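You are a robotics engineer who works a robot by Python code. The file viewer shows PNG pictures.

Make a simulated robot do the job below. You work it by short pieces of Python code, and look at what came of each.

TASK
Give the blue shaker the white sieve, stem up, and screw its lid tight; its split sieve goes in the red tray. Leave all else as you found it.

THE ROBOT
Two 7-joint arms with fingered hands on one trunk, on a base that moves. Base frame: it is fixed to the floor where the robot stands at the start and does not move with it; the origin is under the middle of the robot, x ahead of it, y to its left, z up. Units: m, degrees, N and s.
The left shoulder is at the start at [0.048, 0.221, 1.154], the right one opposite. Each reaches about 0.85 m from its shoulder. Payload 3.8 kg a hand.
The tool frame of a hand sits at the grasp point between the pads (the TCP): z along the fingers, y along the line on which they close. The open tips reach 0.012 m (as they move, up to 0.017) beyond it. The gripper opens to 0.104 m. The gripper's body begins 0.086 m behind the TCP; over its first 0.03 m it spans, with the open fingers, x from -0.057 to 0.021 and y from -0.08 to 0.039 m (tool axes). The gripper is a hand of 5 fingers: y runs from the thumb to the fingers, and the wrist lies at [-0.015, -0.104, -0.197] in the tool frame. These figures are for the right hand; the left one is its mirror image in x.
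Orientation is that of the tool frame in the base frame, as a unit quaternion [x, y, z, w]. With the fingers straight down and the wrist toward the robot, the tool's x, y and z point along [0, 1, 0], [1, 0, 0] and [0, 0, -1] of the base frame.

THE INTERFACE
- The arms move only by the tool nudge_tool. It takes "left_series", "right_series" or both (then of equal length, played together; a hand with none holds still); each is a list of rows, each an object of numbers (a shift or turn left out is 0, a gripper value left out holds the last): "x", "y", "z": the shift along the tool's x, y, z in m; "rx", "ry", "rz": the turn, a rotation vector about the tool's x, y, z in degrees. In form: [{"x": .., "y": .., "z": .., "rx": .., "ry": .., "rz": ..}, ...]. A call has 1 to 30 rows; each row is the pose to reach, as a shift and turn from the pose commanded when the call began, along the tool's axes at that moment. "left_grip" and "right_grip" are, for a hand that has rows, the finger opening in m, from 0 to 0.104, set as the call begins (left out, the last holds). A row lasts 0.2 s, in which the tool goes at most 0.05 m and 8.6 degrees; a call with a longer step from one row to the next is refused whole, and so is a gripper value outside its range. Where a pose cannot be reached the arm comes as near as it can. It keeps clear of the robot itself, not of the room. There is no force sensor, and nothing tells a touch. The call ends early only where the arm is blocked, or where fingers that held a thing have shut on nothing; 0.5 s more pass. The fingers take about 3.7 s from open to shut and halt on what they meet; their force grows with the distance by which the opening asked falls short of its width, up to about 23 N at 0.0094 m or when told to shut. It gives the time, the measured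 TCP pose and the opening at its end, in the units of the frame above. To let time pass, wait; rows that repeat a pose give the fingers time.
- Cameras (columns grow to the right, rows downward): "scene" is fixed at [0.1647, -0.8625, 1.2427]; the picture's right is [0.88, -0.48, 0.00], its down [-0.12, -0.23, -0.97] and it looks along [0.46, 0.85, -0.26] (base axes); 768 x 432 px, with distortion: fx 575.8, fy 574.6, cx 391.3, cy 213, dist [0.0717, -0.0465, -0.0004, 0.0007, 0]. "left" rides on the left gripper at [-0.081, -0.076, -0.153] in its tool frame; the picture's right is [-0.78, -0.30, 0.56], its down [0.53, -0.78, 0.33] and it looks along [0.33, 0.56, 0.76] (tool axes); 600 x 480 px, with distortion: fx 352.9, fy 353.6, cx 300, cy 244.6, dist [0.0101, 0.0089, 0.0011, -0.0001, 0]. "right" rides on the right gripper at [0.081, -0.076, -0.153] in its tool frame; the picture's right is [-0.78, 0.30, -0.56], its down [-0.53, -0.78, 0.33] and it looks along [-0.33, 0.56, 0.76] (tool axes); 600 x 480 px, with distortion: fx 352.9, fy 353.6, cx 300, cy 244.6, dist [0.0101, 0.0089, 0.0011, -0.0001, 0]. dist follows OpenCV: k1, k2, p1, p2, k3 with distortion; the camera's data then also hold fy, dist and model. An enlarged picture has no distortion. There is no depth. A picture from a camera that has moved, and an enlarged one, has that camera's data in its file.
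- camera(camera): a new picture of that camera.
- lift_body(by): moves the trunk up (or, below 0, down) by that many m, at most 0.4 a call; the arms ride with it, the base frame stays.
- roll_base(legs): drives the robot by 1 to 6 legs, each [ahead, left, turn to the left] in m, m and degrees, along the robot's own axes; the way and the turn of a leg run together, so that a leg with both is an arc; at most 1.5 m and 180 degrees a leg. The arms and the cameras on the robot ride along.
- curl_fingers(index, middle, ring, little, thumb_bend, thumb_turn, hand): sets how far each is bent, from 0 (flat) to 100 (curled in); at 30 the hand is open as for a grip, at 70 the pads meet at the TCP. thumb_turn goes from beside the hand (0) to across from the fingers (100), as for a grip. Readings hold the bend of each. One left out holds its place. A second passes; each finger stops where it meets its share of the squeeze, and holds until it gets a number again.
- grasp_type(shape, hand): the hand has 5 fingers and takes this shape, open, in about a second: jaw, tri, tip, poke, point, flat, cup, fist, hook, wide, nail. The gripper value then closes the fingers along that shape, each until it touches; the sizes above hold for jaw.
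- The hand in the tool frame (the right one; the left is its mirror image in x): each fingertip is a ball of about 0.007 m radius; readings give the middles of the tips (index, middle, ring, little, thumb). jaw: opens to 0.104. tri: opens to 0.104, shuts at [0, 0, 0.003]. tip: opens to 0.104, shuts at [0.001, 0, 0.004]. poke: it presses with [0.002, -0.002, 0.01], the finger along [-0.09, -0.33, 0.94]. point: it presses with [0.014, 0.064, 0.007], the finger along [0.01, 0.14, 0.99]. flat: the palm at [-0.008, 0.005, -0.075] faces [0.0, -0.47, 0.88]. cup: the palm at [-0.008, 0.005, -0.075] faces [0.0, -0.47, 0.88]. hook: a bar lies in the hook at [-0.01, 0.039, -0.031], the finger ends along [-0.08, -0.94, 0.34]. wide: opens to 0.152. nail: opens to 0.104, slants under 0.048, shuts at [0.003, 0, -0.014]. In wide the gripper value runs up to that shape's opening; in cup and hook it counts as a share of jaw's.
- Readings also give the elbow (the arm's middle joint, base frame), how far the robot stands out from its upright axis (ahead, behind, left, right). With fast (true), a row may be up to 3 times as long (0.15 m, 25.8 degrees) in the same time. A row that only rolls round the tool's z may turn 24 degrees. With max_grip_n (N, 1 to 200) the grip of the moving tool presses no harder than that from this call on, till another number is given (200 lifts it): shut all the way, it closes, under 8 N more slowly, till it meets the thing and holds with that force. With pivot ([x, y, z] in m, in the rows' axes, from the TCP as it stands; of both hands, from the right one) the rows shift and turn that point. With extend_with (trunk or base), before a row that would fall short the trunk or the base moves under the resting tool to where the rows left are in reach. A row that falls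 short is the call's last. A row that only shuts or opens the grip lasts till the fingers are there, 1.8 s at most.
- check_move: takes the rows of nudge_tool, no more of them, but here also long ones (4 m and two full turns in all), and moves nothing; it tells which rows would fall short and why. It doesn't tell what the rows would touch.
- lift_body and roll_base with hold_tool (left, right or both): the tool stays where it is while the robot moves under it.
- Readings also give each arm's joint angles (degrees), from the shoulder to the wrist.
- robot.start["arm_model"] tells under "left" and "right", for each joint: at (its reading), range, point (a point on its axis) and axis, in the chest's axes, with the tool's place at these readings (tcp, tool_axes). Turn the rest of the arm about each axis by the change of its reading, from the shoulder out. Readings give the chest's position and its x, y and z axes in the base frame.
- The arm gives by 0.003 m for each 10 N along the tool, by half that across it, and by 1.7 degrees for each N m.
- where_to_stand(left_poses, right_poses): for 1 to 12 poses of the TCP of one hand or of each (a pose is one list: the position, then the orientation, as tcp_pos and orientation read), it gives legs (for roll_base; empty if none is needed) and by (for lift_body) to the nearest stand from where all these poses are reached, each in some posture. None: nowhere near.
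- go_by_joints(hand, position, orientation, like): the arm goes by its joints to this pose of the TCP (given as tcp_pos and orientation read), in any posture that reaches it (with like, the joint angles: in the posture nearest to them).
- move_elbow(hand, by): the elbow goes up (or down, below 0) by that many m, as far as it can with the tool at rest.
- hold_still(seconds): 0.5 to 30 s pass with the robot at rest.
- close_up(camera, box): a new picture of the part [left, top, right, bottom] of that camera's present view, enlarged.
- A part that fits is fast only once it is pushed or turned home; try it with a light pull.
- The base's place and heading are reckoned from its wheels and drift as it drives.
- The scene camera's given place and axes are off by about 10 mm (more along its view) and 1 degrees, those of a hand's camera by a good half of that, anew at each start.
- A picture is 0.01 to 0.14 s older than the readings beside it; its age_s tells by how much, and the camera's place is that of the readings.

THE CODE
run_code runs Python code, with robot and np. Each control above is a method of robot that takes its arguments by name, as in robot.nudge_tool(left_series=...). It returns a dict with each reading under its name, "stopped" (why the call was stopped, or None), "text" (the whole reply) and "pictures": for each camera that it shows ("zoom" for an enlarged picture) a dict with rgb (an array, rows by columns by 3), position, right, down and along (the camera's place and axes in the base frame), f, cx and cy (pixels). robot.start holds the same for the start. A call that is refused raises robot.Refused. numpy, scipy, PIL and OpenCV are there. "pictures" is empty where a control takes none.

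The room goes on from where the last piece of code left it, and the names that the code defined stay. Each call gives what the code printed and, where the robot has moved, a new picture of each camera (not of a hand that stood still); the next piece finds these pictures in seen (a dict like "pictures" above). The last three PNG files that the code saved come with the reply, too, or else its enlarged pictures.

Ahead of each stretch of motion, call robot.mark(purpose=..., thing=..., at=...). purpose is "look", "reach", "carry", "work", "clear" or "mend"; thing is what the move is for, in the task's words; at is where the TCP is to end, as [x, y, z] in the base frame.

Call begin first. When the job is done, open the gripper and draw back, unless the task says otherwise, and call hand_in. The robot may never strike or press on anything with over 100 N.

Request:
begin()

```text
The code runs in /workdir/runs/start0.
t: 0.0
left_tcp_pos: [0.5608, -0.0181, 1.1338]
left_orientation: [0.707, 0.707, 0.0, 0.0]
left_width: 0.1038
left_shape: jaw
left_bend: [30.0, 30.0, 30.0, 30.0, 30.0, 97.0]
left_fingertips: [[-0.0058, 0.0584, 0.0031], [0.0111, 0.0591, 0.0043], [0.0282, 0.0593, 0.0002], [0.0433, 0.0569, -0.0181], [0.0006, -0.0592, 0.0019]]
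left_joint angles: [82.1, -1.3, -37.7, 84.9, 23.2, -114.9, 42.3]
left_elbow: [0.3337, 0.1972, 1.0967]
right_tcp_pos: [0.3464, -0.4769, 1.1223]
right_orientation: [0.707, 0.707, 0.0, 0.0]
right_width: 0.1037
right_shape: jaw
right_bend: [30.0, 30.0, 30.0, 30.0, 30.0, 97.0]
right_fingertips: [[0.0058, 0.0586, 0.0028], [-0.0109, 0.0592, 0.0038], [-0.028, 0.0593, 0.0], [-0.0431, 0.0576, -0.0198], [-0.0007, -0.0592, 0.0015]]
right_joint angles: [9.9, 62.1, 53.2, 117.9, 75.7, -113.1, 5.1]
right_elbow: [0.0716, -0.4896, 1.0398]
trunk travel left (down, up): [-0.232, 0.224]
robot x, y, heading: [0.0003, -0.0014, -0.1]
stands out: [0.637, 0.316, 0.29, 0.552]
chest position: [0.0084, -0.0005, 1.1588]
chest axes: [[0.9911, 0.0, -0.1329], [0.0, 1.0, 0.0001], [0.1329, -0.0001, 0.9911]]
at 0 s; pictures: scene, right, left
```

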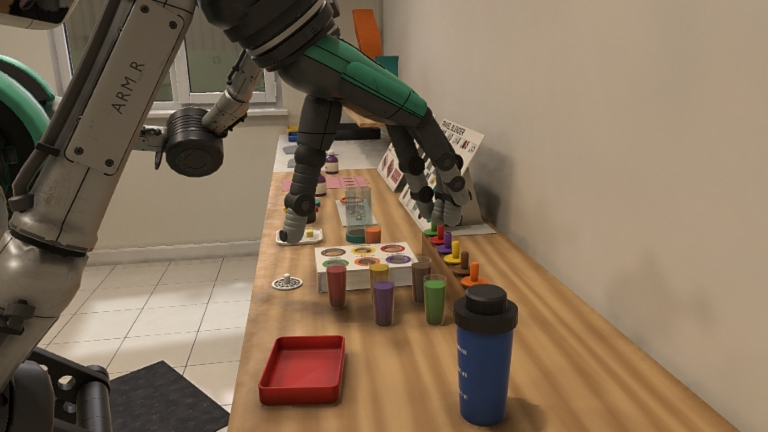

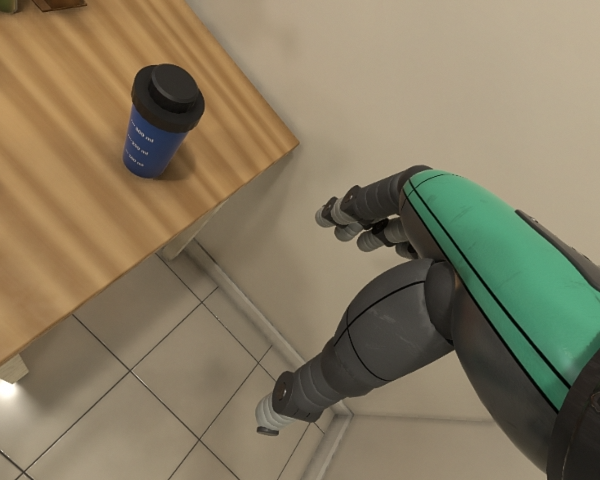

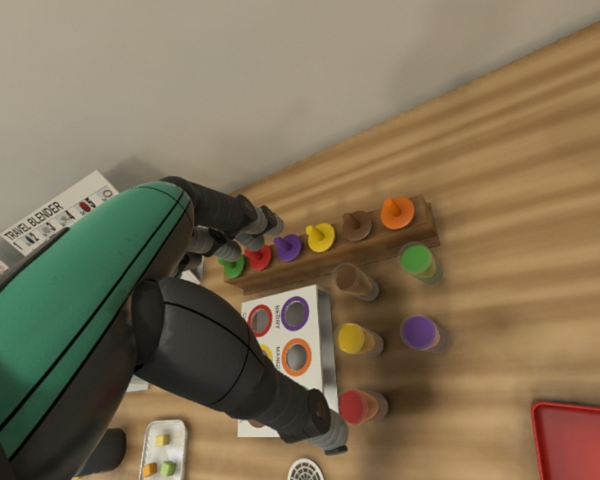

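```python
import json
s=robot.start
print({k:(v if k not in('pictures','text') else '..') for k,v in s.items()})
for k,p in s['pictures'].items():
    print(k,{a:(b if a!='rgb' else b.shape) for a,b in p.items()})
from PIL import Image
def zoom(cam,box,name):
    r=robot.close_up(camera=cam,box=box)
    p=r['pictures']['zoom']
    Image.fromarray(p['rgb']).save(name)
    return p
z1=zoom('scene',[400,270,580,432],'a.png')
z2=zoom('scene',[250,255,330,310],'b.png')
z3=zoom('right',[90,45,240,195],'c.png')
print({a:(b if a!='rgb' else b.shape) for a,b in z1.items()})
```

```text
{'stopped': None, 'text': '..', 't': 0.0, 'left_tcp_pos': [0.5608, -0.0181, 1.1338], 'left_orientation': [0.707, 0.707, 0.0, 0.0], 'left_width': 0.1038, 'left_shape': 'jaw', 'left_bend': [30.0, 30.0, 30.0, 30.0, 30.0, 97.0], 'left_fingertips': [[-0.0058, 0.0584, 0.0031], [0.0111, 0.0591, 0.0043], [0.0282, 0.0593, 0.0002], [0.0433, 0.0569, -0.0181], [0.0006, -0.0592, 0.0019]], 'left_joint angles': [82.1, -1.3, -37.7, 84.9, 23.2, -114.9, 42.3], 'left_elbow': [0.3337, 0.1972, 1.0967], 'right_tcp_pos': [0.3464, -0.4769, 1.1223], 'right_orientation': [0.707, 0.707, 0.0, 0.0], 'right_width': 0.1037, 'right_shape': 'jaw', 'right_bend': [30.0, 30.0, 30.0, 30.0, 30.0, 97.0], 'right_fingertips': [[0.0058, 0.0586, 0.0028], [-0.0109, 0.0592, 0.0038], [-0.028, 0.0593, 0.0], [-0.0431, 0.0576, -0.0198], [-0.0007, -0.0592, 0.0015]], 'right_joint angles': [9.9, 62.1, 53.2, 117.9, 75.7, -113.1, 5.1], 'right_elbow': [0.0716, -0.4896, 1.0398], 'trunk travel left (down, up)': [-0.232, 0.224], 'robot x, y, heading': [0.0003, -0.0014, -0.1], 'stands out': [0.637, 0.316, 0.29, 0.552], 'chest position': [0.0084, -0.0005, 1.1588], 'chest axes': [[0.9911, 0.0, -0.1329], [0.0, 1.0, 0.0001], [0.1329, -0.0001, 0.9911]], 'pictures':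 '..', 'arm_model': {'left': {'at': [82.12, -1.32, -37.68, 84.89, 23.21, -114.86, 42.3], 'range': [[-66.0, 170.0], [-23.0, 147.0], [-147.0, 147.0], [2.0, 144.0], [-164.0, 164.0], [-115.0, 115.0], [-172.0, 172.0]], 'point': [[0.0397, 0.1522, 0.0002], [0.0397, 0.2213, 0.0002], [0.1265, 0.2192, -0.0118], [0.3317, 0.1965, -0.0165], [0.3797, 0.1333, 0.0583], [0.4204, -0.0029, 0.2302], [0.459, -0.0029, 0.191]], 'axis': [[0.0, -1.0, 0.0001], [0.1369, 0.0001, 0.9906], [-0.9903, 0.023, 0.1369], [-0.1017, -0.7913, -0.6029], [-0.1822, 0.6106, -0.7707], [-0.4789, -0.7397, -0.4728], [-0.7026, 0.0001, 0.7116]], 'slides': [False, False, False, False, False, False, False], 'tcp': [0.5501, -0.0179, 0.0485], 'tool_axes': [[-0.0001, 1.0, -0.0002], [0.9911, 0.0001, 0.1329], [0.1329, -0.0002, -0.9911]]}, 'right': {'at': [9.88, 62.07, 53.24, 117.89, 75.67, -113.11, 5.1], 'range': [[-66.0, 170.0], [-23.0, 147.0], [-147.0, 147.0], [2.0, 144.0], [-164.0, 164.0], [-115.0, 115.0], [-172.0, 172.0]], 'point': [[0.0397, -0.1519, 0.0003], [0.0397, -0.2209, 0.0003], [0.0467, -0.2984, -0.0402], [0.077, -0.4901, -0.1108], [0.1251, -0.5098, -0.0149], [0.2089, -0.4915, 0.191], [0.2476, -0.4915, 0.1518]], 'axis': [[0.0, -1.0, 0.0001], [-0.9851, 0.0, -0.1718], [0.0805, -0.8836, -0.4613], [-0.8801, -0.2803, 0.3833], [0.376, 0.0818, 0.923], [0.0632, -0.996, 0.0625], [0.7026, -0.0001, -0.7115]], 'slides': [False, False, False, False, False, False, False], 'tcp': [0.3387, -0.4765, 0.0093], 'tool_axes': [[0.0, 1.0, -0.0001], [0.9911, 0.0, 0.1329], [0.1329, -0.0001, -0.9911]]}}}
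scene {'position': array([ 0.1647, -0.8625,  1.2427]), 'right': array([ 0.8776, -0.4793,  0.    ]), 'down': array([-0.125 , -0.2289, -0.9654]), 'along': array([ 0.4627,  0.8473, -0.2609]), 'f': 575.8, 'cx': 391.3, 'cy': 213.0, 'fy': 574.6, 'dist': array([ 0.0717, -0.0465, -0.0004,  0.0007,  0.    ]), 'model': 'radial', 'age_s': 0.033, 'rgb': (432, 768, 3)}
right {'position': array([ 0.2694, -0.3965,  1.2767]), 'right': array([ 0.2965, -0.7762,  0.5565]), 'down': array([-0.7771, -0.5348, -0.3317]), 'along': array([ 0.5551, -0.3341, -0.7617]), 'f': 352.9, 'cx': 300.0, 'cy': 244.6, 'fy': 353.6, 'dist': array([ 0.0101,  0.0089,  0.0011, -0.0001,  0.    ]), 'model': 'radial', 'age_s': 0.036, 'rgb': (480, 600, 3)}
left {'position': array([ 0.4841, -0.0991,  1.2864]), 'right': array([-0.2959, -0.7758, -0.5573]), 'down': array([-0.7762,  0.5354, -0.333 ]), 'along': array([ 0.5567,  0.334 , -0.7606]), 'f': 352.9, 'cx': 300.0, 'cy': 244.6, 'fy': 353.6, 'dist': array([ 0.0101,  0.0089,  0.0011, -0.0001,  0.    ]), 'model': 'radial', 'age_s': 0.02, 'rgb': (480, 600, 3)}
{'position': array([ 0.1647, -0.8625,  1.2427]), 'right': array([ 0.8776, -0.4793,  0.    ]), 'down': array([-0.125 , -0.2289, -0.9654]), 'along': array([ 0.4627,  0.8473, -0.2609]), 'f': 1557.4, 'cx': 119.2, 'cy': -153.3, 'age_s': 0.033, 'rgb': (435, 768, 3)}
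at 0 s; pictures: a.png, b.png, c.png
```

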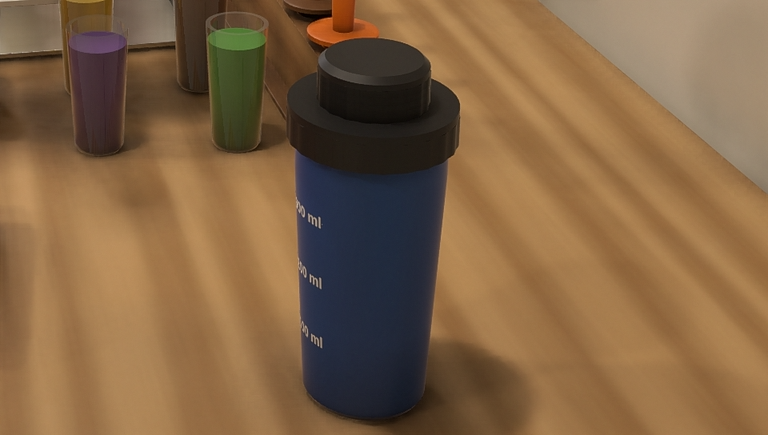

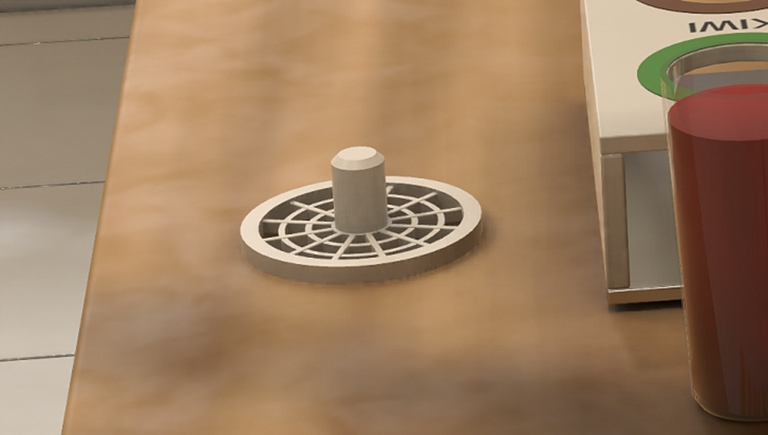

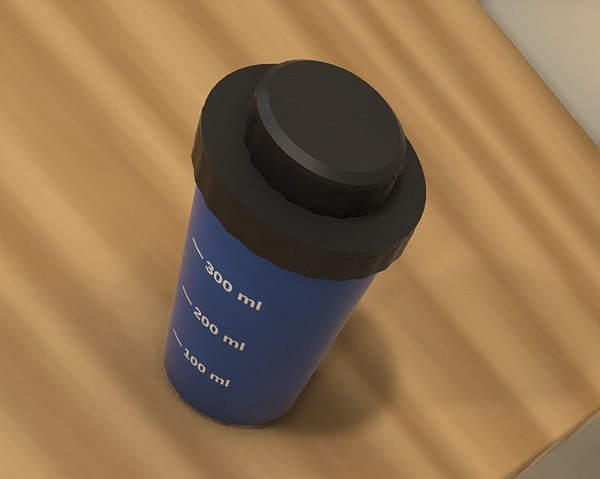

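```python
z4=zoom('scene',[260,110,500,270],'a.png')
z5=zoom('scene',[230,300,400,420],'b.png')
z6=zoom('left',[250,400,350,480],'c.png')
for z in (z2,z3,z4,z5,z6): print({a:(b if a!='rgb' else b.shape) for a,b in z.items()})
```

```text
{'position': array([ 0.1647, -0.8625,  1.2427]), 'right': array([ 0.8776, -0.4793,  0.    ]), 'down': array([-0.125 , -0.2289, -0.9654]), 'along': array([ 0.4627,  0.8473, -0.2609]), 'f': 4552.0, 'cx': 1182.1, 'cy': -331.4, 'age_s': 0.033, 'rgb': (435, 768, 3)}
{'position': array([ 0.2694, -0.3965,  1.2767]), 'right': array([ 0.2965, -0.7762,  0.5565]), 'down': array([-0.7771, -0.5348, -0.3317]), 'along': array([ 0.5551, -0.3341, -0.7617]), 'f': 1131.8, 'cx': 730.9, 'cy': 637.1, 'age_s': 0.036, 'rgb': (479, 600, 3)}
{'position': array([ 0.1647, -0.8625,  1.2427]), 'right': array([ 0.8776, -0.4793,  0.    ]), 'down': array([-0.125 , -0.2289, -0.9654]), 'along': array([ 0.4627,  0.8473, -0.2609]), 'f': 1565.9, 'cx': 414.5, 'cy': 279.9, 'age_s': 0.033, 'rgb': (435, 768, 3)}
{'position': array([ 0.1647, -0.8625,  1.2427]), 'right': array([ 0.8776, -0.4793,  0.    ]), 'down': array([-0.125 , -0.2289, -0.9654]), 'along': array([ 0.4627,  0.8473, -0.2609]), 'f': 2104.5, 'cx': 661.1, 'cy': -317.0, 'age_s': 0.033, 'rgb': (435, 768, 3)}
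{'position': array([ 0.4841, -0.0991,  1.2864]), 'right': array([-0.2959, -0.7758, -0.5573]), 'down': array([-0.7762,  0.5354, -0.333 ]), 'along': array([ 0.5567,  0.334 , -0.7606]), 'f': 2125.5, 'cx': 299.9, 'cy': -927.6, 'age_s': 0.02, 'rgb': (479, 600, 3)}
at 0 s; pictures: a.png, b.png, c.png
```

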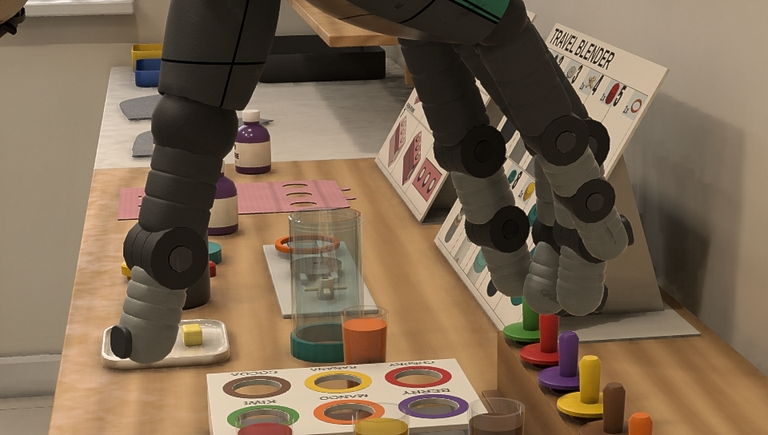

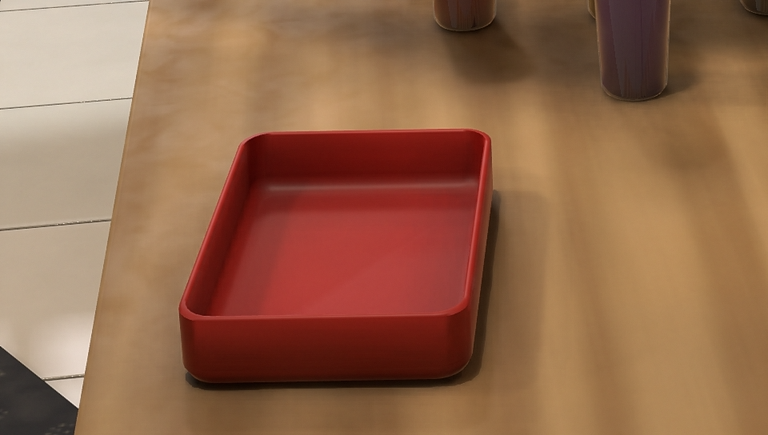

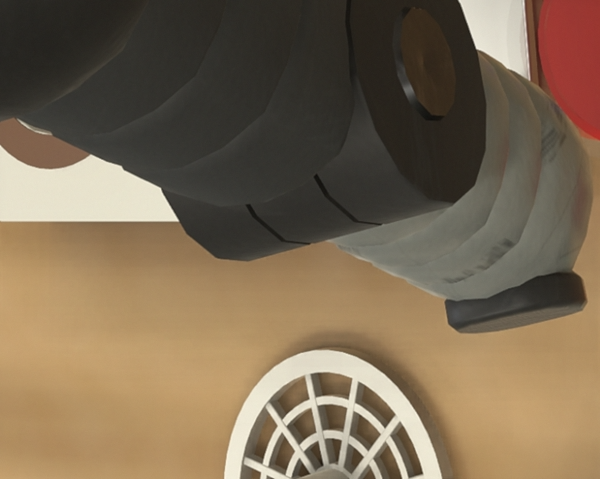

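```python
import cv2
from scipy.spatial.transform import Rotation as Rot
from scipy.optimize import least_squares
np.set_printoptions(precision=4,suppress=True)
def ray(p,u,v):
    fx=p['f'];fy=p.get('fy',fx)
    if 'dist' in p:
        K=np.array([[fx,0,p['cx']],[0,fy,p['cy']],[0,0,1.]])
        x,y=cv2.undistortPoints(np.array([[[u,v]]],float),K,np.array(p['dist'],float))[0,0]
    else: x=(u-p['cx'])/fx;y=(v-p['cy'])/fy
    d=np.array(p['along'])+x*np.array(p['right'])+y*np.array(p['down'])
    return np.array(p['position'],float),d/np.linalg.norm(d)
def proj(p,X):
    X=np.atleast_2d(X)-np.array(p['position'])
    x=X@np.array(p['right']);y=X@np.array(p['down']);z=X@np.array(p['along'])
    x=x/z;y=y/z
    if 'dist' in p:
        k1,k2,p1,p2,k3=p['dist'];r2=x*x+y*y;f=1+k1*r2+k2*r2*r2+k3*r2**3
        x,y=x*f+2*p1*x*y+p2*(r2+2*x*x),y*f+p1*(r2+2*y*y)+2*p2*x*y
    return np.c_[p['f']*x+p['cx'],p.get('fy',p['f'])*y+p['cy']]
def tri(*rs):
    A=np.zeros((3,3));b=np.zeros(3)
    for o,d in rs:
        M=np.eye(3)-np.outer(d,d);A+=M;b+=M@o
    X=np.linalg.solve(A,b)
    return X,[round(float(np.linalg.norm(np.cross(X-o,d))),4) for o,d in rs]
def onz(p,u,v,z):
    o,d=ray(p,u,v);return o+d*(z-o[2])/d[2]
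P0=s['pictures']
print('knob',tri(ray(z1,374.5,60),ray(z3,332,121)))
print('base',tri(ray(z1,364,385),ray(z3,229,372)))
print('300',tri(ray(z1,320,223),ray(z3,259,305)))
print('100',tri(ray(z1,322,343),ray(z3,228,383)))
print('sieve',tri(ray(z2,361,219),ray(z6,333,495)))
print('tray',tri(ray(z5,487,132),ray(P0['left'],534,405)))
print('green',tri(ray(z1,238,40),ray(P0['left'],416,260)))
print('purple',tri(ray(z1,98,43),ray(P0['left'],419,333)))
print('orange knob',tri(ray(P0['scene'],475,263),ray(P0['left'],388,201)))
```

```text
knob (array([ 0.594 , -0.3233,  0.9542]), [0.002, 0.002])
base (array([ 0.595 , -0.3247,  0.7805]), [0.0023, 0.0023])
300 (array([ 0.5599, -0.3324,  0.8836]), [0.001, 0.001])
100 (array([ 0.5634, -0.3326,  0.8192]), [0.0011, 0.0011])
sieve (array([0.5079, 0.2388, 0.787 ]), [0.0083, 0.0083])
tray (array([ 0.4966, -0.0778,  0.8074]), [0.0076, 0.0076])
green (array([ 0.6866, -0.0551,  0.8486]), [0.0078, 0.0078])
purple (array([ 0.6031, -0.0146,  0.8498]), [0.0078, 0.0078])
orange knob (array([ 0.7665, -0.0658,  0.8782]), [0.0065, 0.0065])
at 0 s; pictures: none, as the robot has not moved
```

```python
ZT=0.78
for uv in [(228,431),(250,305),(274,172)]: print('edge',onz(P0['scene'],*uv,ZT))
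for uv in [(740,431),(497,232)]: print('back',onz(P0['scene'],*uv,ZT))
for uv in [(299,143),(0,362),(185,0)]: print('right cam edge',onz(P0['right'],*uv,ZT))
for uv in [(243,133),(492,129),(472,316),(176,320)]: print('tray',onz(z5,*uv,0.808))
for uv in [(345,415),(305,478),(190,255),(10,385),(165,260)]: print('floor',onz(P0['right'],*uv,0.0))
for uv in [(163,361),(110,380),(228,412)]: print('mat',onz(P0['scene'],*uv,0.0))
for n,uv in dict(red=(337,304),purple=(384,322),green=(434,321),rack=(319,293),sieve=(287,285)).items(): print(n,onz(P0['scene'],*uv,ZT))
AM=s['arm_model']
def fk_chest(h,q):
    m=AM[h];R=np.eye(3);t=np.zeros(3);pts=[]
    for i in range(7):
        p=np.array(m['point'][i]);a=np.array(m['axis'][i]);a=a/np.linalg.norm(a)
        pts.append(R@p+t)
        Ri=Rot.from_rotvec(a*np.radians(q[i]-m['at'][i])).as_matrix()
        t=t+R@(p-Ri@p);R=R@Ri
    return R@np.array(m['tcp'])+t,R@np.array(m['tool_axes']).T,np.array(pts)
def fk(h,q,cp,ca):
    p,R,pts=fk_chest(h,q);C=np.array(ca).T
    return C@p+cp,C@R,pts@C.T+cp
print(fk('left',s['left_joint angles'],np.array(s['chest position']),s['chest axes']))
print(fk('right',s['right_joint angles'],np.array(s['chest position']),s['chest axes']))
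print([a for a in dir(robot) if not a.startswith('_')])
```

```text
edge [ 0.291  -0.1968  0.78  ]
edge [0.4197 0.1728 0.78  ]
edge [0.8707 1.4504 0.78  ]
back [ 0.864 -0.504  0.78 ]
back [1.1434 0.3261 0.78  ]
right cam edge [ 0.8476 -0.529   0.78  ]
right cam edge [ 0.2892 -0.3439  0.78  ]
right cam edge [ 0.9607 -0.1985  0.78  ]
tray [ 0.4081 -0.0313  0.808 ]
tray [ 0.5062 -0.0806  0.808 ]
tray [ 0.4377 -0.2147  0.808 ]
tray [ 0.3396 -0.1642  0.808 ]
floor [ 0.5998 -1.4316  0.    ]
floor [ 0.3358 -1.3106  0.    ]
floor [ 0.8641 -0.5426  0.    ]
floor [ 0.2806 -0.3151  0.    ]
floor [ 0.7966 -0.4751  0.    ]
mat [0.3785 1.5339 0.    ]
mat [0.1767 1.4803 0.    ]
mat [0.5297 1.0354 0.    ]
red [0.5679 0.0957 0.78  ]
purple [ 0.611  -0.0176  0.78  ]
green [ 0.6926 -0.0573  0.78  ]
rack [0.5575 0.163  0.78  ]
sieve [0.5147 0.2354 0.78  ]
(array([ 0.56  , -0.0182,  1.1335]), array([[-0.0007,  0.9999, -0.0006],
       [ 1.    ,  0.0006,  0.0007],
       [ 0.0007, -0.0006, -0.9999]]), array([[ 0.0478,  0.1517,  1.1537],
       [ 0.0478,  0.2208,  1.1537],
       [ 0.1322,  0.2187,  1.1303],
       [ 0.3349,  0.1961,  1.0983],
       [ 0.3925,  0.1329,  1.166 ],
       [ 0.4557, -0.0034,  1.3309],
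       [ 0.4887, -0.0033,  1.2869]]))
(array([ 0.3454, -0.4768,  1.123 ]), array([[-0.0009,  0.9999, -0.0001],
       [ 1.    ,  0.0008, -0.0004],
       [-0.0004, -0.0001, -0.9999]]), array([[ 0.0478, -0.1524,  1.1538],
       [ 0.0478, -0.2214,  1.1538],
       [ 0.0494, -0.2989,  1.1128],
       [ 0.07  , -0.4906,  1.0388],
       [ 0.1305, -0.5103,  1.1275],
       [ 0.2409, -0.4918,  1.3204],
       [ 0.2741, -0.4918,  1.2764]]))
['Refused', 'start']
at 0 s; pictures: none, as the robot has not moved
```

```python
def Rdown(az):  # fingers down, tool y at azimuth az
    a=np.radians(az);y=np.array([np.cos(a),np.sin(a),0]);z=np.array([0,0,-1.]);return np.c_[np.cross(y,z),y,z]
def Rside(az,tilt): # right hand, x up, z at azimuth az, tilted down
    a=np.radians(az);t=np.radians(tilt)
    z=np.array([np.cos(a)*np.cos(t),np.sin(a)*np.cos(t),-np.sin(t)]);y=np.array([np.sin(a),-np.cos(a),0]);return np.c_[np.cross(y,z),y,z]
def pose7(p,R): return [float(v) for v in p]+[float(v) for v in Rot.from_matrix(R).as_quat()]
def chest(bx,by,hd,dz=0):
    Rz=Rot.from_euler('z',hd,degrees=True).as_matrix()
    return Rz@np.array([0.0084,0,1.1588+dz])+[bx,by,0],(Rz@np.array(s['chest axes']).T).T
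def ik(h,p,R,cp,ca,q0,w=1e-5):
    rg=np.array(AM[h]['range'])
    def f(q):
        pp,RR,_=fk(h,q,cp,ca)
        return np.r_[pp-p,0.2*Rot.from_matrix(RR@R.T).as_rotvec(),w*(q-q0)]
    r=least_squares(f,np.clip(q0,rg[:,0]+2.1,rg[:,1]-2.1),bounds=(rg[:,0]+2,rg[:,1]-2),x_scale=50,max_nfev=60)
    return r.x,np.linalg.norm(r.fun[:6])
SH=np.array([0.594,-0.323])
qL0=np.array(s['left_joint angles']);qR0=np.array(s['right_joint angles'])
for st in [(0,0,-35),(0,0,-45),(0,-0.06,-40)]:
    cp,ca=chest(*st);print(st)
    for sg in(1,-1):
        q=qL0.copy()
        for az in range(-45,-45+sg*140,sg*15):
            q2,e=ik('left',np.r_[SH,0.945],Rdown(az),cp,ca,q)
            if e>0.001:break
            q=q2;last=az
        print('  left',last,q.round(0))
    for az in (15,30,45):
        q,e=ik('right',np.r_[SH,0.865],Rside(az,15),cp,ca,np.array([40,20,0,50,0,0,0.]))
        print('  right',az,round(e,4),q.round(0))
L=[pose7(np.r_[SH,0.945],Rdown(a)) for a in(-135,-45,45)]+[pose7([0.512,0.237,0.8],Rdown(10)),pose7([0.423,-0.123,0.8],Rdown(-40))]
print(robot.where_to_stand(left_poses=L,right_poses=[pose7(np.r_[SH,0.865],Rside(25,15))])['text'])
z7=zoom('scene',[0,230,300,432],'a.png')
```

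```text
(0, 0, -35)
  left 30 [  82.  -12.  -39.   32.   -3. -102.   88.]
  left -105 [ 78.   6. -29.  39.  61. -83. -54.]
  right 15 0.0 [ 25. -21. -12.  73. -33. -17.  98.]
  right 30 0.0 [ 28. -20.  -4.  71.  30. -23.  32.]
  right 45 0.0 [ 37. -12.  -5.  62.  58. -35.  13.]
(0, 0, -45)
  left 45 [  74.  -11.   -8.   41.  -36. -113.   90.]
  left -135 [ 86.  12. -28.  21.  67. -97. -87.]
  right 15 0.0 [ 33. -21. -26.  60. -43. -17. 119.]
  right 30 0.0 [ 36. -21. -16.  57.  36. -18.  34.]
  right 45 0.0001 [ 48. -13. -25.  44.  80. -26.   5.]
(0, -0.06, -40)
  left 45 [  64.  -17.    0.   58.  -52. -113.   77.]
  left -135 [  78.   16.  -28.   40.   71. -102.  -82.]
  right 15 0.0 [ 25. -21. -28.  68. -54. -23. 127.]
  right 30 0.0 [ 27. -21. -19.  69.  14. -18.  54.]
  right 45 0.0 [ 36. -12. -23.  61.  56. -25.  23.]
legs: [[-0.075, -0.3, 0.0], [0.0, 0.0, -30.0]]
by: -0.2
at 0 s; pictures: scene, a.png
```

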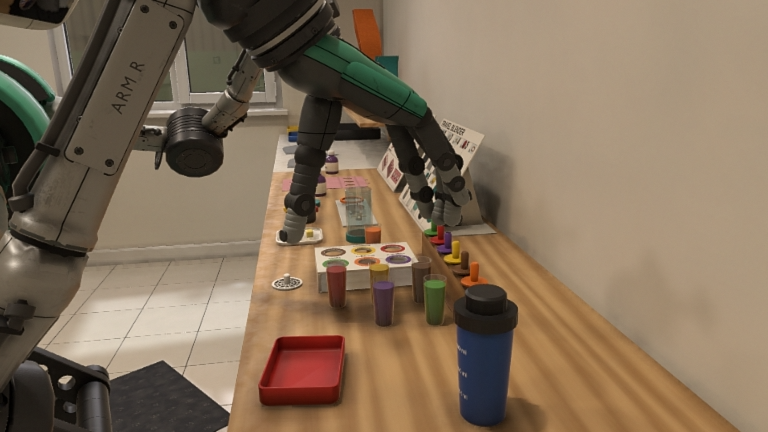

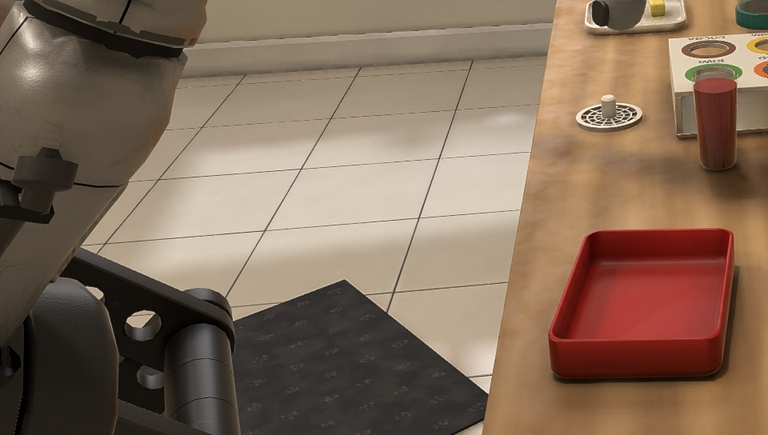

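```python
tdir=np.array([0.331,0.944]);ndir=np.array([0.944,-0.331])
for d,hd,dz in [(0.15,-35,0),(0.18,-35,0),(0.22,-30,0),(0.2,-38,0),(0.26,-28,0),(0.2,-35,0.04),(0.2,-35,-0.04)]:
    b=-d*tdir;cp,ca=chest(b[0],b[1],hd,dz);print(d,hd,dz,b)
    for sg in(1,-1):
        q=qL0.copy()
        for az in range(-30,-30+sg*150,sg*10):
            q2,e=ik('left',np.r_[SH,0.945],Rdown(az),cp,ca,q)
            if e>0.001:break
            q=q2;last=az
        print('  left',last,q.round(0))
    for az in (30,45,60):
        q,e=ik('right',np.r_[SH,0.865],Rside(az,15),cp,ca,np.array([40,20,0,50,0,0,0.]))
        print('  right',az,round(e,4),q.round(0))
    for n,p in dict(sv=[0.512,0.237,0.8],tr=[0.423,-0.123,0.8],lid=[0.6,-0.17,0.81]).items():
        print('  ',n,[(az,round(float(ik('left',np.array(p),Rdown(az),cp,ca,qL0)[1]),3)) for az in(-60,-30,0,30,60)])
```

```text
0.15 -35 0 [-0.0496 -0.1416]
  left 80 [  89.  -12.   23.   15.  -58. -113.  113.]
  left -130 [  83.   17.  -28.   28.   69. -103.  -90.]
  right 30 0.0 [ 33. -21. -29.  59. -35. -15. 113.]
  right 45 0.0 [ 37. -21. -19.  54.  44. -18.  28.]
  right 60 0.0 [ 50. -17. -21.  38.  80. -31.  -2.]
   sv [(-60, 0.0), (-30, 0.0), (0, 0.0), (30, 0.0), (60, 0.0)]
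   tr [(-60, 0.0), (-30, 0.0), (0, 0.0), (30, 0.0), (60, 0.0)]
   lid [(-60, 0.0), (-30, 0.0), (0, 0.0), (30, 0.0), (60, 0.0)]
0.18 -35 0 [-0.0596 -0.1699]
  left 80 [  81.  -17.   32.   34.  -73. -113.  101.]
  left -130 [  82.   20.  -27.   31.   69. -105.  -91.]
  right 30 0.0 [ 38. -21. -37.  54. -48. -19. 134.]
  right 45 0.0 [ 40. -21. -26.  50.  39. -13.  39.]
  right 60 0.0 [ 52. -21. -21.  33.  82. -28.  -5.]
   sv [(-60, 0.0), (-30, 0.0), (0, 0.0), (30, 0.0), (60, 0.0)]
   tr [(-60, 0.0), (-30, 0.0), (0, 0.0), (30, 0.0), (60, 0.0)]
   lid [(-60, 0.0), (-30, 0.0), (0, 0.0), (30, 0.0), (60, 0.0)]
0.22 -30 0 [-0.0728 -0.2077]
  left 80 [  82.  -14.   19.   28.  -59. -113.  102.]
  left -120 [  82.   19.  -26.   31.   68. -101.  -86.]
  right 30 0.0 [ 38. -21. -37.  53. -56. -23. 142.]
  right 45 0.0 [ 39. -21. -25.  52.  20. -12.  58.]
  right 60 0.0 [ 48. -19. -21.  40.  74. -24.   3.]
   sv [(-60, 0.0), (-30, 0.0), (0, 0.0), (30, 0.0), (60, 0.0)]
   tr [(-60, 0.0), (-30, 0.0), (0, 0.0), (30, 0.0), (60, 0.0)]
   lid [(-60, 0.0), (-30, 0.0), (0, 0.0), (30, 0.0), (60, 0.0)]
0.2 -38 0 [-0.0662 -0.1888]
  left 100 [  96.   -8.   86.   14. -115. -113.  126.]
  left -140 [  84.   23.  -26.   25.   67. -111. -103.]
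  right 30 0.0 [ 48. -21. -56.  44. -51. -24. 159.]
  right 45 0.0 [ 48. -21. -43.  40.  28.  -6.  67.]
  right 60 0.0032 [ 70. -21. -89.  18.   7.  19. 140.]
   sv [(-60, 0.0), (-30, 0.0), (0, 0.0), (30, 0.0), (60, 0.0)]
   tr [(-60, 0.0), (-30, 0.0), (0, 0.0), (30, 0.0), (60, 0.0)]
   lid [(-60, 0.0), (-30, 0.0), (0, 0.0), (30, 0.0), (60, 0.0)]
0.26 -28 0 [-0.0861 -0.2454]
  left 80 [  80.  -12.   14.   33.  -56. -113.   98.]
  left -120 [  89.   16.  -26.   16.   66. -101.  -95.]
  right 30 0.0 [ 45. -21. -47.  46. -58. -29. 157.]
  right 45 0.0 [ 42. -21. -32.  47. -12.  -9.  96.]
  right 60 0.0 [ 68.  -9. -85.  35.  39.   7. 106.]
   sv [(-60, 0.0), (-30, 0.0), (0, 0.0), (30, 0.0), (60, 0.0)]
   tr [(-60, 0.0), (-30, 0.0), (0, 0.0), (30, 0.0), (60, 0.0)]
   lid [(-60, 0.0), (-30, 0.0), (0, 0.0), (30, 0.0), (60, 0.0)]
0.2 -35 0.04 [-0.0662 -0.1888]
  left 90 [  84.   -8.   25.   18.  -58. -113.  118.]
  left -130 [  79.   22.  -27.   29.   70. -102.  -95.]
  right 30 0.002 [ 45. -21. -51.  39. -67. -21. 170.]
  right 45 0.0 [ 50. -18. -50.  34.  44.   2.  60.]
  right 60 0.0084 [ 66. -21. -85.  12.   8.  22. 133.]
   sv [(-60, 0.0), (-30, 0.0), (0, 0.0), (30, 0.0), (60, 0.0)]
   tr [(-60, 0.0), (-30, 0.0), (0, 0.0), (30, 0.0), (60, 0.0)]
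   lid [(-60, 0.0), (-30, 0.0), (0, 0.0), (30, 0.0), (60, 0.0)]
0.2 -35 -0.04 [-0.0662 -0.1888]
  left 90 [ 107.    5. -128.   22.  102. -113.  133.]
  left -130 [  85.   21.  -24.   31.   67. -110.  -90.]
  right 30 0.0 [ 40. -21. -42.  58. -40. -25. 130.]
  right 45 0.0 [ 41. -21. -31.  55.  19. -17.  63.]
  right 60 0.0 [ 53. -17. -34.  42.  76. -24.  15.]
   sv [(-60, 0.0), (-30, 0.0), (0, 0.0), (30, 0.0), (60, 0.0)]
   tr [(-60, 0.0), (-30, 0.0), (0, 0.001), (30, 0.0), (60, 0.0)]
   lid [(-60, 0.0), (-30, 0.0), (0, 0.0), (30, 0.0), (60, 0.0)]
at 0 s; pictures: none, as the robot has not moved
```

```python
def show(r):
    for k in ['stopped','t','left_tcp_pos','left_orientation','left_width','left_joint angles','right_tcp_pos','right_orientation','right_width','right_joint angles','robot x, y, heading','chest position']:
        print(k,r.get(k))
robot.mark(purpose='reach',thing='blue shaker',at=[0.594,-0.323,0.865])
r=robot.roll_base(legs=[[-0.005,-0.15,-33]])
print(r['text'])
```

```text
t: 2.4
left_tcp_pos: [0.4108, -0.4628, 1.1345]
left_orientation: [0.881, 0.473, 0.0, -0.001]
left_width: 0.1038
left_shape: jaw
left_bend: [30.0, 30.0, 30.0, 30.0, 30.0, 97.0]
left_fingertips: [[-0.0058, 0.0584, 0.0031], [0.0111, 0.0591, 0.0043], [0.0282, 0.0593, 0.0002], [0.0433, 0.0569, -0.0181], [0.0006, -0.0592, 0.0019]]
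left_joint angles: [82.1, -1.3, -37.7, 84.9, 23.2, -114.9, 42.3]
left_elbow: [0.3433, -0.1598, 1.0976]
right_tcp_pos: [-0.0221, -0.7259, 1.1221]
right_orientation: [0.882, 0.472, 0.0, -0.001]
right_width: 0.1037
right_shape: jaw
right_bend: [30.0, 30.0, 30.0, 30.0, 30.0, 97.0]
right_fingertips: [[0.0058, 0.0586, 0.0028], [-0.0109, 0.0592, 0.0038], [-0.028, 0.0593, 0.0], [-0.0431, 0.0576, -0.0198], [-0.0007, -0.0592, 0.0015]]
right_joint angles: [9.9, 62.0, 53.2, 118.0, 75.7, -113.1, 5.1]
right_elbow: [-0.2562, -0.5841, 1.0388]
trunk travel left (down, up): [-0.232, 0.224]
robot x, y, heading: [-0.0462, -0.1372, -33.5]
stands out: [0.637, 0.359, 0.357, 0.553]
chest position: [-0.0388, -0.1414, 1.1606]
chest axes: [[0.826, -0.5477, -0.1328], [0.5527, 0.8334, 0.0009], [0.1101, -0.0741, 0.9911]]
at 2 s; pictures: scene, right, left
```

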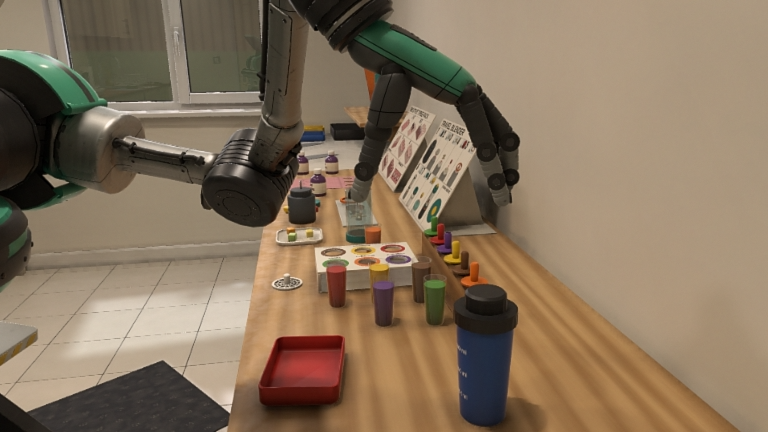

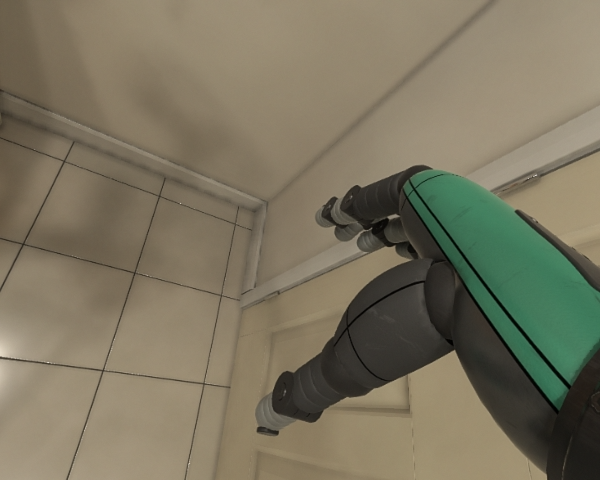

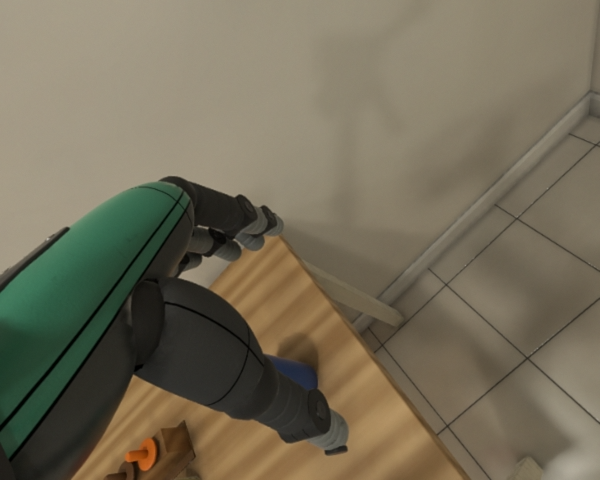

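```python
from scipy.spatial.transform import Slerp
P1=dict(seen)
last=r
def meas(h,r=None):
    r=r or last
    return np.array(r[h+'_tcp_pos'],float),Rot.from_quat(r[h+'_orientation']).as_matrix()
CMD={h:meas(h) for h in('left','right')}
def rows_for(h,poses):
    p0,R0=CMD[h];out=[]
    for p,R in poses:
        d=R0.T@(np.array(p)-p0);rv=np.degrees(Rot.from_matrix(R0.T@R).as_rotvec())
        out.append(dict(x=float(d[0]),y=float(d[1]),z=float(d[2]),rx=float(rv[0]),ry=float(rv[1]),rz=float(rv[2])))
    return out
def ease(n,a=0.25):
    t=np.linspace(0,1,2001);v=np.minimum(1,np.minimum(t,1-t)/a+0.15);c=np.r_[0,np.cumsum((v[1:]+v[:-1])/2)];c/=c[-1]
    return np.interp(np.arange(1,n+1)/n,t,c)
def path(h,p1,R1,n,via=(),start=None,a=0.25):
    # Bezier through control points, arc-length paced
    p0,R0=start or CMD[h]
    C=np.array([p0,*via,p1],float);t=np.linspace(0,1,400)
    from math import comb
    k=len(C)-1;B=sum(comb(k,i)*((1-t)**(k-i)*t**i)[:,None]*C[i] for i in range(k+1))
    L=np.r_[0,np.cumsum(np.linalg.norm(np.diff(B,axis=0),axis=1))]+t*1e-9;L/=L[-1]
    sl=Slerp([0,1],Rot.from_matrix([R0,R1]));out=[]
    for u in ease(n,a):
        u=min(u,1.0);out.append((np.array([np.interp(u,L,B[:,j]) for j in range(3)]),sl(u).as_matrix()))
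    return out
def args(left=None,right=None):
    a={}
    if left is not None:a['left_series']=rows_for('left',left)
    if right is not None:a['right_series']=rows_for('right',right)
    return a
def check(left=None,right=None):
    print(robot.check_move(**args(left,right))['text'])
def err(h):
    p,R=meas(h);pc,Rc=CMD[h]
    return (p-pc)*1000,np.degrees(Rot.from_matrix(R@Rc.T).as_rotvec())
def go(left=None,right=None,quiet=False,**kw):
    global last
    r=robot.nudge_tool(**args(left,right),**kw);last=r
    for h,ps in(('left',left),('right',right)):
        if ps is not None: CMD[h]=(np.array(ps[-1][0],float),ps[-1][1])
    if r['stopped']: print('STOPPED',r['text'])
    if not quiet:
        for h in('left','right'):
            e=err(h);print(h,'t',r['t'],r[h+'_tcp_pos'],'w',r[h+'_width'],'err mm',e[0].round(1),'deg',e[1].round(2),'q',r[h+'_joint angles'])
    return r
RH=Rside(38,12)
pR=np.r_[SH,0.876]-0.085*RH[:,2]
Lp=path('left',np.r_[SH,1.0],Rdown(-110),22)
Rp=path('right',pR,RH,22)
check(Lp,Rp)
check(Lp+[(np.r_[SH,0.945],Rdown(a)) for a in(-110,-120,-60,0,60,75,85)])
```

```text
every row is in reach
left fingertips at the last pose, as now bent (base frame): [[0.57, -0.375, 0.997], [0.585, -0.381, 0.996], [0.601, -0.388, 1.0], [0.616, -0.39, 1.019], [0.615, -0.267, 0.998]]
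right fingertips at the last pose, as now bent (base frame): [[0.568, -0.415, 0.9], [0.567, -0.418, 0.883], [0.561, -0.422, 0.868], [0.543, -0.434, 0.857], [0.494, -0.325, 0.894]]
left hand would fall short: row 29 (row 29: the arm is stretched; short by 0.002 m and 7.0 degrees; the last pose is in reach with the trunk moved by -0.05 m; with extend_with the robot looks for a place from which the rows are in reach)
left fingertips at the last pose, as now bent (base frame): [[0.606, -0.265, 0.942], [0.589, -0.262, 0.941], [0.572, -0.26, 0.945], [0.557, -0.262, 0.964], [0.59, -0.381, 0.943]]
at 2 s; pictures: scene
```

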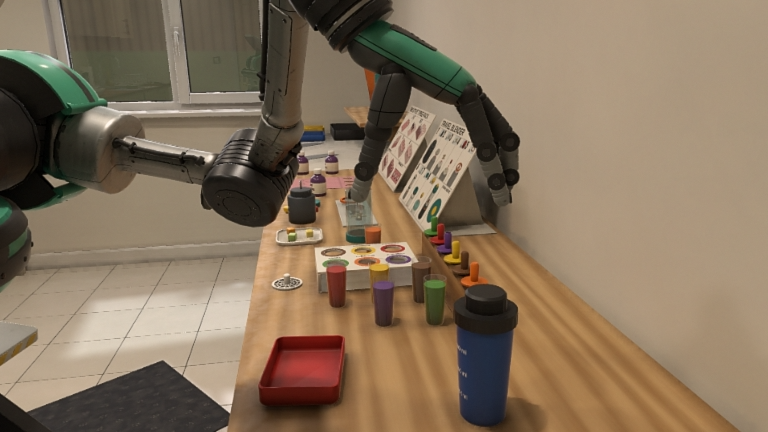

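```python
print('corner',onz(P1['left'],280,234,ZT))
robot.mark(purpose='reach',thing='blue shaker and its lid',at=[0.594,-0.323,0.876])
last=robot.grasp_type(shape='tri',hand='left')
r=go(Lp,Rp)
print(r['chest position'],r['left_fingertips'])
```

```text
corner [ 0.7955 -0.5071  0.78  ]
left t 8.8 [0.5966, -0.3218, 0.9994] w 0.1019 err mm [ 2.6  1.2 -0.6] deg [ 0.11 -0.02  0.19] q [78.8, 23.9, -31.6, 51.2, 75.5, -96.4, -59.9]
right t 8.8 [0.5307, -0.3723, 0.8947] w 0.1038 err mm [2.2 1.9 1. ] deg [-0.12 -0.01  0.38] q [28.5, 1.8, -34.4, 84.2, 12.3, -20.1, 83.5]
[-0.0365, -0.1412, 1.1595] [[-0.0089, 0.058, 0.0028], [0.0087, 0.0597, 0.0045], [0.0247, -0.0072, -0.055], [0.0374, -0.0076, -0.0614], [0.0009, -0.0608, 0.0022]]
at 9 s; pictures: scene, right, left
```

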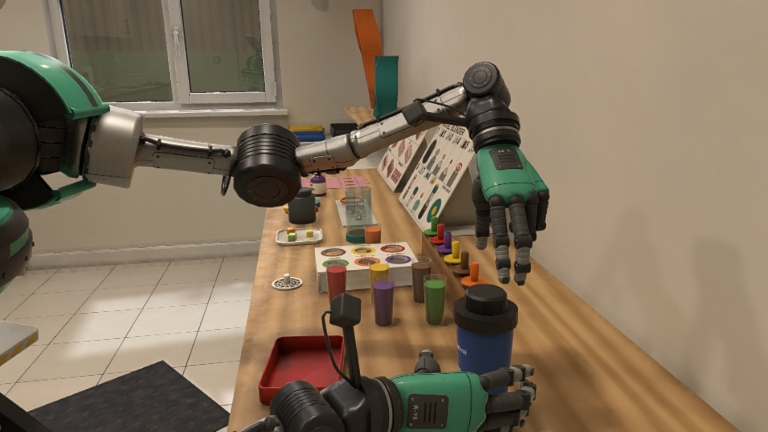

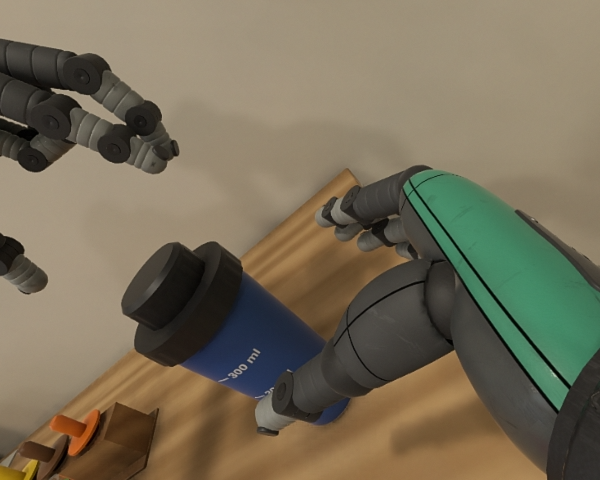

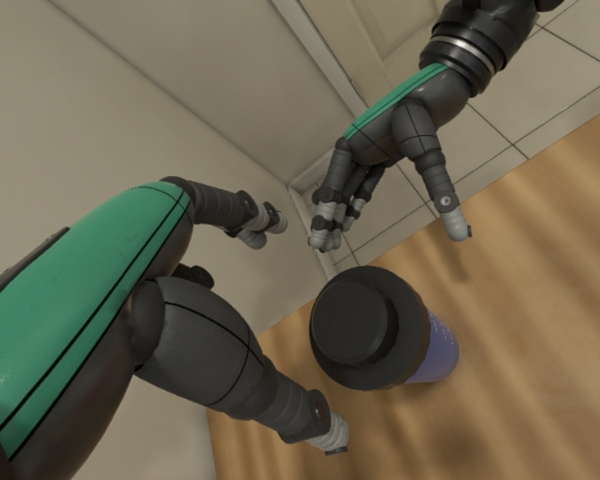

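```python
P2=dict(seen)
rr=robot.camera(camera='scene');print(rr['text'])
zr=zoom('right',[100,220,360,440],'a.png')
zl=zoom('left',[290,250,470,400],'b.png')
zs=zoom('scene',[430,220,560,350],'c.png')
```

```text
taken
at 9 s; pictures: a.png, b.png, c.png
```

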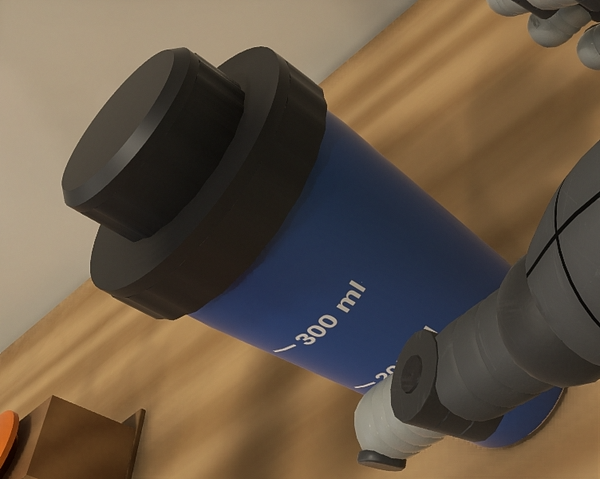

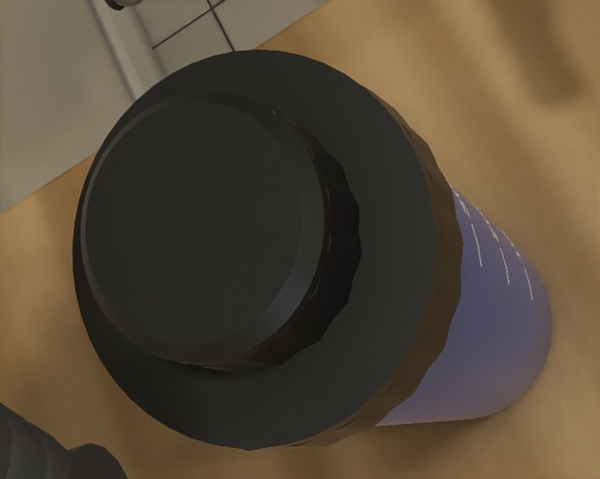

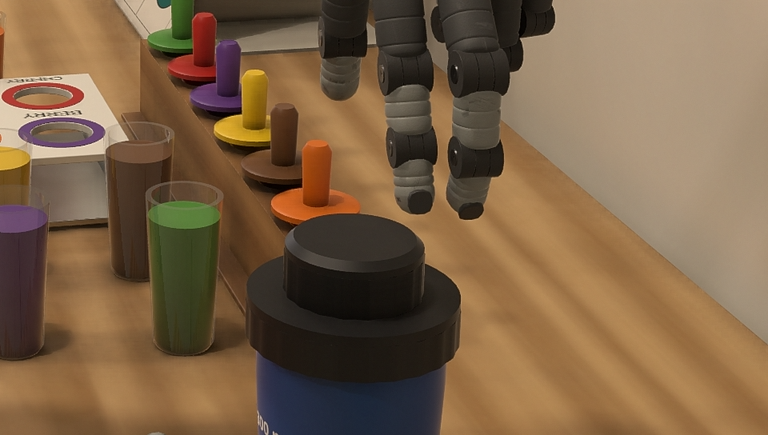

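```python
TH=np.linspace(0,2*np.pi,721)
def circ(c,rad,R=np.eye(3)): return np.array(c)+(np.c_[rad*np.cos(TH),rad*np.sin(TH),0*TH])@R.T
def cdist(p,c,rad,pts,R=np.eye(3)):
    uv=proj(p,circ(c,rad,R));out=[]
    cen=uv.mean(0)
    for q in pts:
        q=np.array(q,float);i=np.argmin(((uv[:-1]-q)**2).sum(1));t=uv[i+1]-uv[i-1 if i else -2];n=np.array([t[1],-t[0]]);n/=np.linalg.norm(n)
        if n@(uv[i]-cen)<0:n=-n
        out.append(n@(q-uv[i]))
    return np.array(out)*np.linalg.norm(np.array(c)-p['position'])/p['f']*1000
obs2={'kt':[(zr,[(64,188),(72,155),(100,110),(135,70),(165,50),(174,57),(160,95),(130,137),(95,175),(72,191)]),(zl,[(87,235),(100,170),(140,120),(200,101),(260,122),(295,175),(300,230),(280,290),(240,330),(185,345),(130,325),(98,285)])],
 'lt':[(zr,[(91,275),(93,245),(100,226),(222,63),(245,49),(266,47),(279,70),(268,115),(232,180),(180,245),(140,278),(108,291)]),(zl,[(73,250),(90,165),(140,95),(200,58),(250,50),(320,62),(385,105),(425,170),(433,240),(415,320),(370,395),(310,437),(245,448),(170,425),(110,370),(82,310)])],
 'lb':[(zr,[(326,105),(318,150),(295,203),(258,262),(215,298),(180,318)]),(zl,[(452,190),(463,245),(458,305),(440,355),(410,400)])]}
def fit2(x,cams=None):
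    o=[]
    for k,(z,rad) in dict(kt=(x[2],x[5]),lt=(x[3],x[6]),lb=(x[4],x[6])).items():
        for p,pts in obs2[k]: o+=list(cdist(p,[x[0],x[1],z],rad,pts))
    return np.array(o)
f=least_squares(fit2,[0.594,-0.323,0.954,0.932,0.912,0.024,0.04],x_scale=0.001,diff_step=1e-5)
print(f.x,np.sqrt((f.fun**2).mean()))
def tipsW(h,r=None):
    r=r or last;p,R=meas(h,r);return np.array(r[h+'_fingertips'])@R.T+p
def overlay(p,name,circles=(),balls=(),pts=(),gain=1.0):
    im=np.clip(255*(p['rgb']/255.)**(1/gain),0,255).astype(np.uint8).copy()
    for c in circles:
        uv=proj(p,circ(*c))
        for u,v in uv[::8]:
            if abs(u)<5000 and abs(v)<5000: cv2.circle(im,(int(round(u)),int(round(v))),0,(0,255,0),-1)
    for b in balls:
        d=b-p['position']
        if d@p['along']<0.02: continue
        d=d/np.linalg.norm(d);a=np.cross(d,[0.1,0.2,1]);a/=np.linalg.norm(a)
        uv=proj(p,circ(b,0.007,np.c_[a,np.cross(d,a),d]))
        for u,v in uv[::12]:
            if abs(u)<5000 and abs(v)<5000: cv2.circle(im,(int(round(u)),int(round(v))),0,(255,0,0),-1)
    for q in pts:
        u,v=proj(p,q)[0];cv2.drawMarker(im,(int(round(u)),int(round(v))),(0,255,255),cv2.MARKER_CROSS,9,1)
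    Image.fromarray(im).save(name)
zr_t=zoom('right',[200,170,440,450],'a.png');zl_t=zoom('left',[190,180,490,470],'b.png')
T=np.r_[tipsW('left'),tipsW('right')]
overlay(zr_t,'a.png',balls=T);overlay(zl_t,'b.png',balls=T);overlay(zs,'c.png',balls=T)
R2=last
```

```text
[ 0.5898 -0.3224  0.953   0.931   0.9135  0.0233  0.0408] 0.9975063091800459
at 9 s; pictures: a.png, b.png, c.png
```

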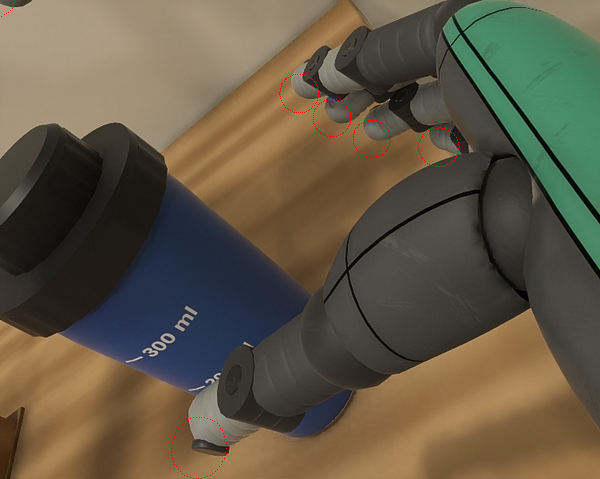

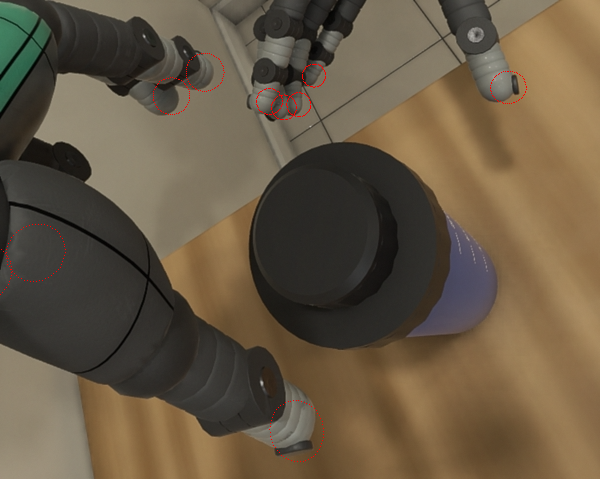

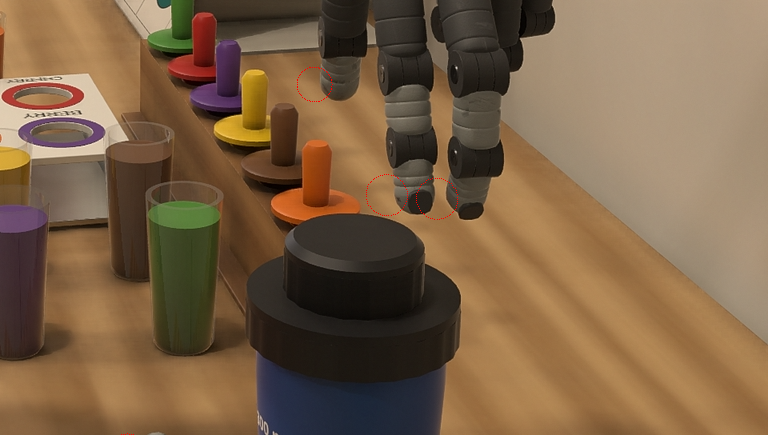

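```python
def zz(cam,box): return robot.close_up(camera=cam,box=box)['pictures']['zoom']
def grid(p,gain=1.3,step=50):
    im=np.clip(255*(p['rgb']/255.)**(1/gain),0,255).astype(np.uint8).copy()
    for u in range(0,im.shape[1],step):
        for v in range(0,im.shape[0],step): cv2.drawMarker(im,(u,v),(0,255,255),cv2.MARKER_CROSS,5,1)
        if u%100==0: cv2.putText(im,str(u),(u+2,12),0,0.4,(255,255,0))
    for v in range(100,im.shape[0],100): cv2.putText(im,str(v),(4,v-3),0,0.4,(255,255,0))
    return im
def sheet(ps,name,**k): Image.fromarray(np.hstack([grid(p,**k) for p in ps])).save(name)
ra=zz('right',[300,185,420,270]);rb=zz('right',[230,370,320,445]);rc=zz('right',[100,110,200,190]);rd=zz('right',[0,235,90,305])
la=zz('left',[215,185,305,260]);lb=zz('left',[280,390,370,465]);lc=zz('left',[295,180,485,270])
sa=zz('scene',[400,335,560,432])
sheet([ra,rb],'a.png');sheet([rc,rd],'b.png');sheet([la,lb],'c.png')
```

```text
at 9 s; pictures: a.png, b.png, c.png
```

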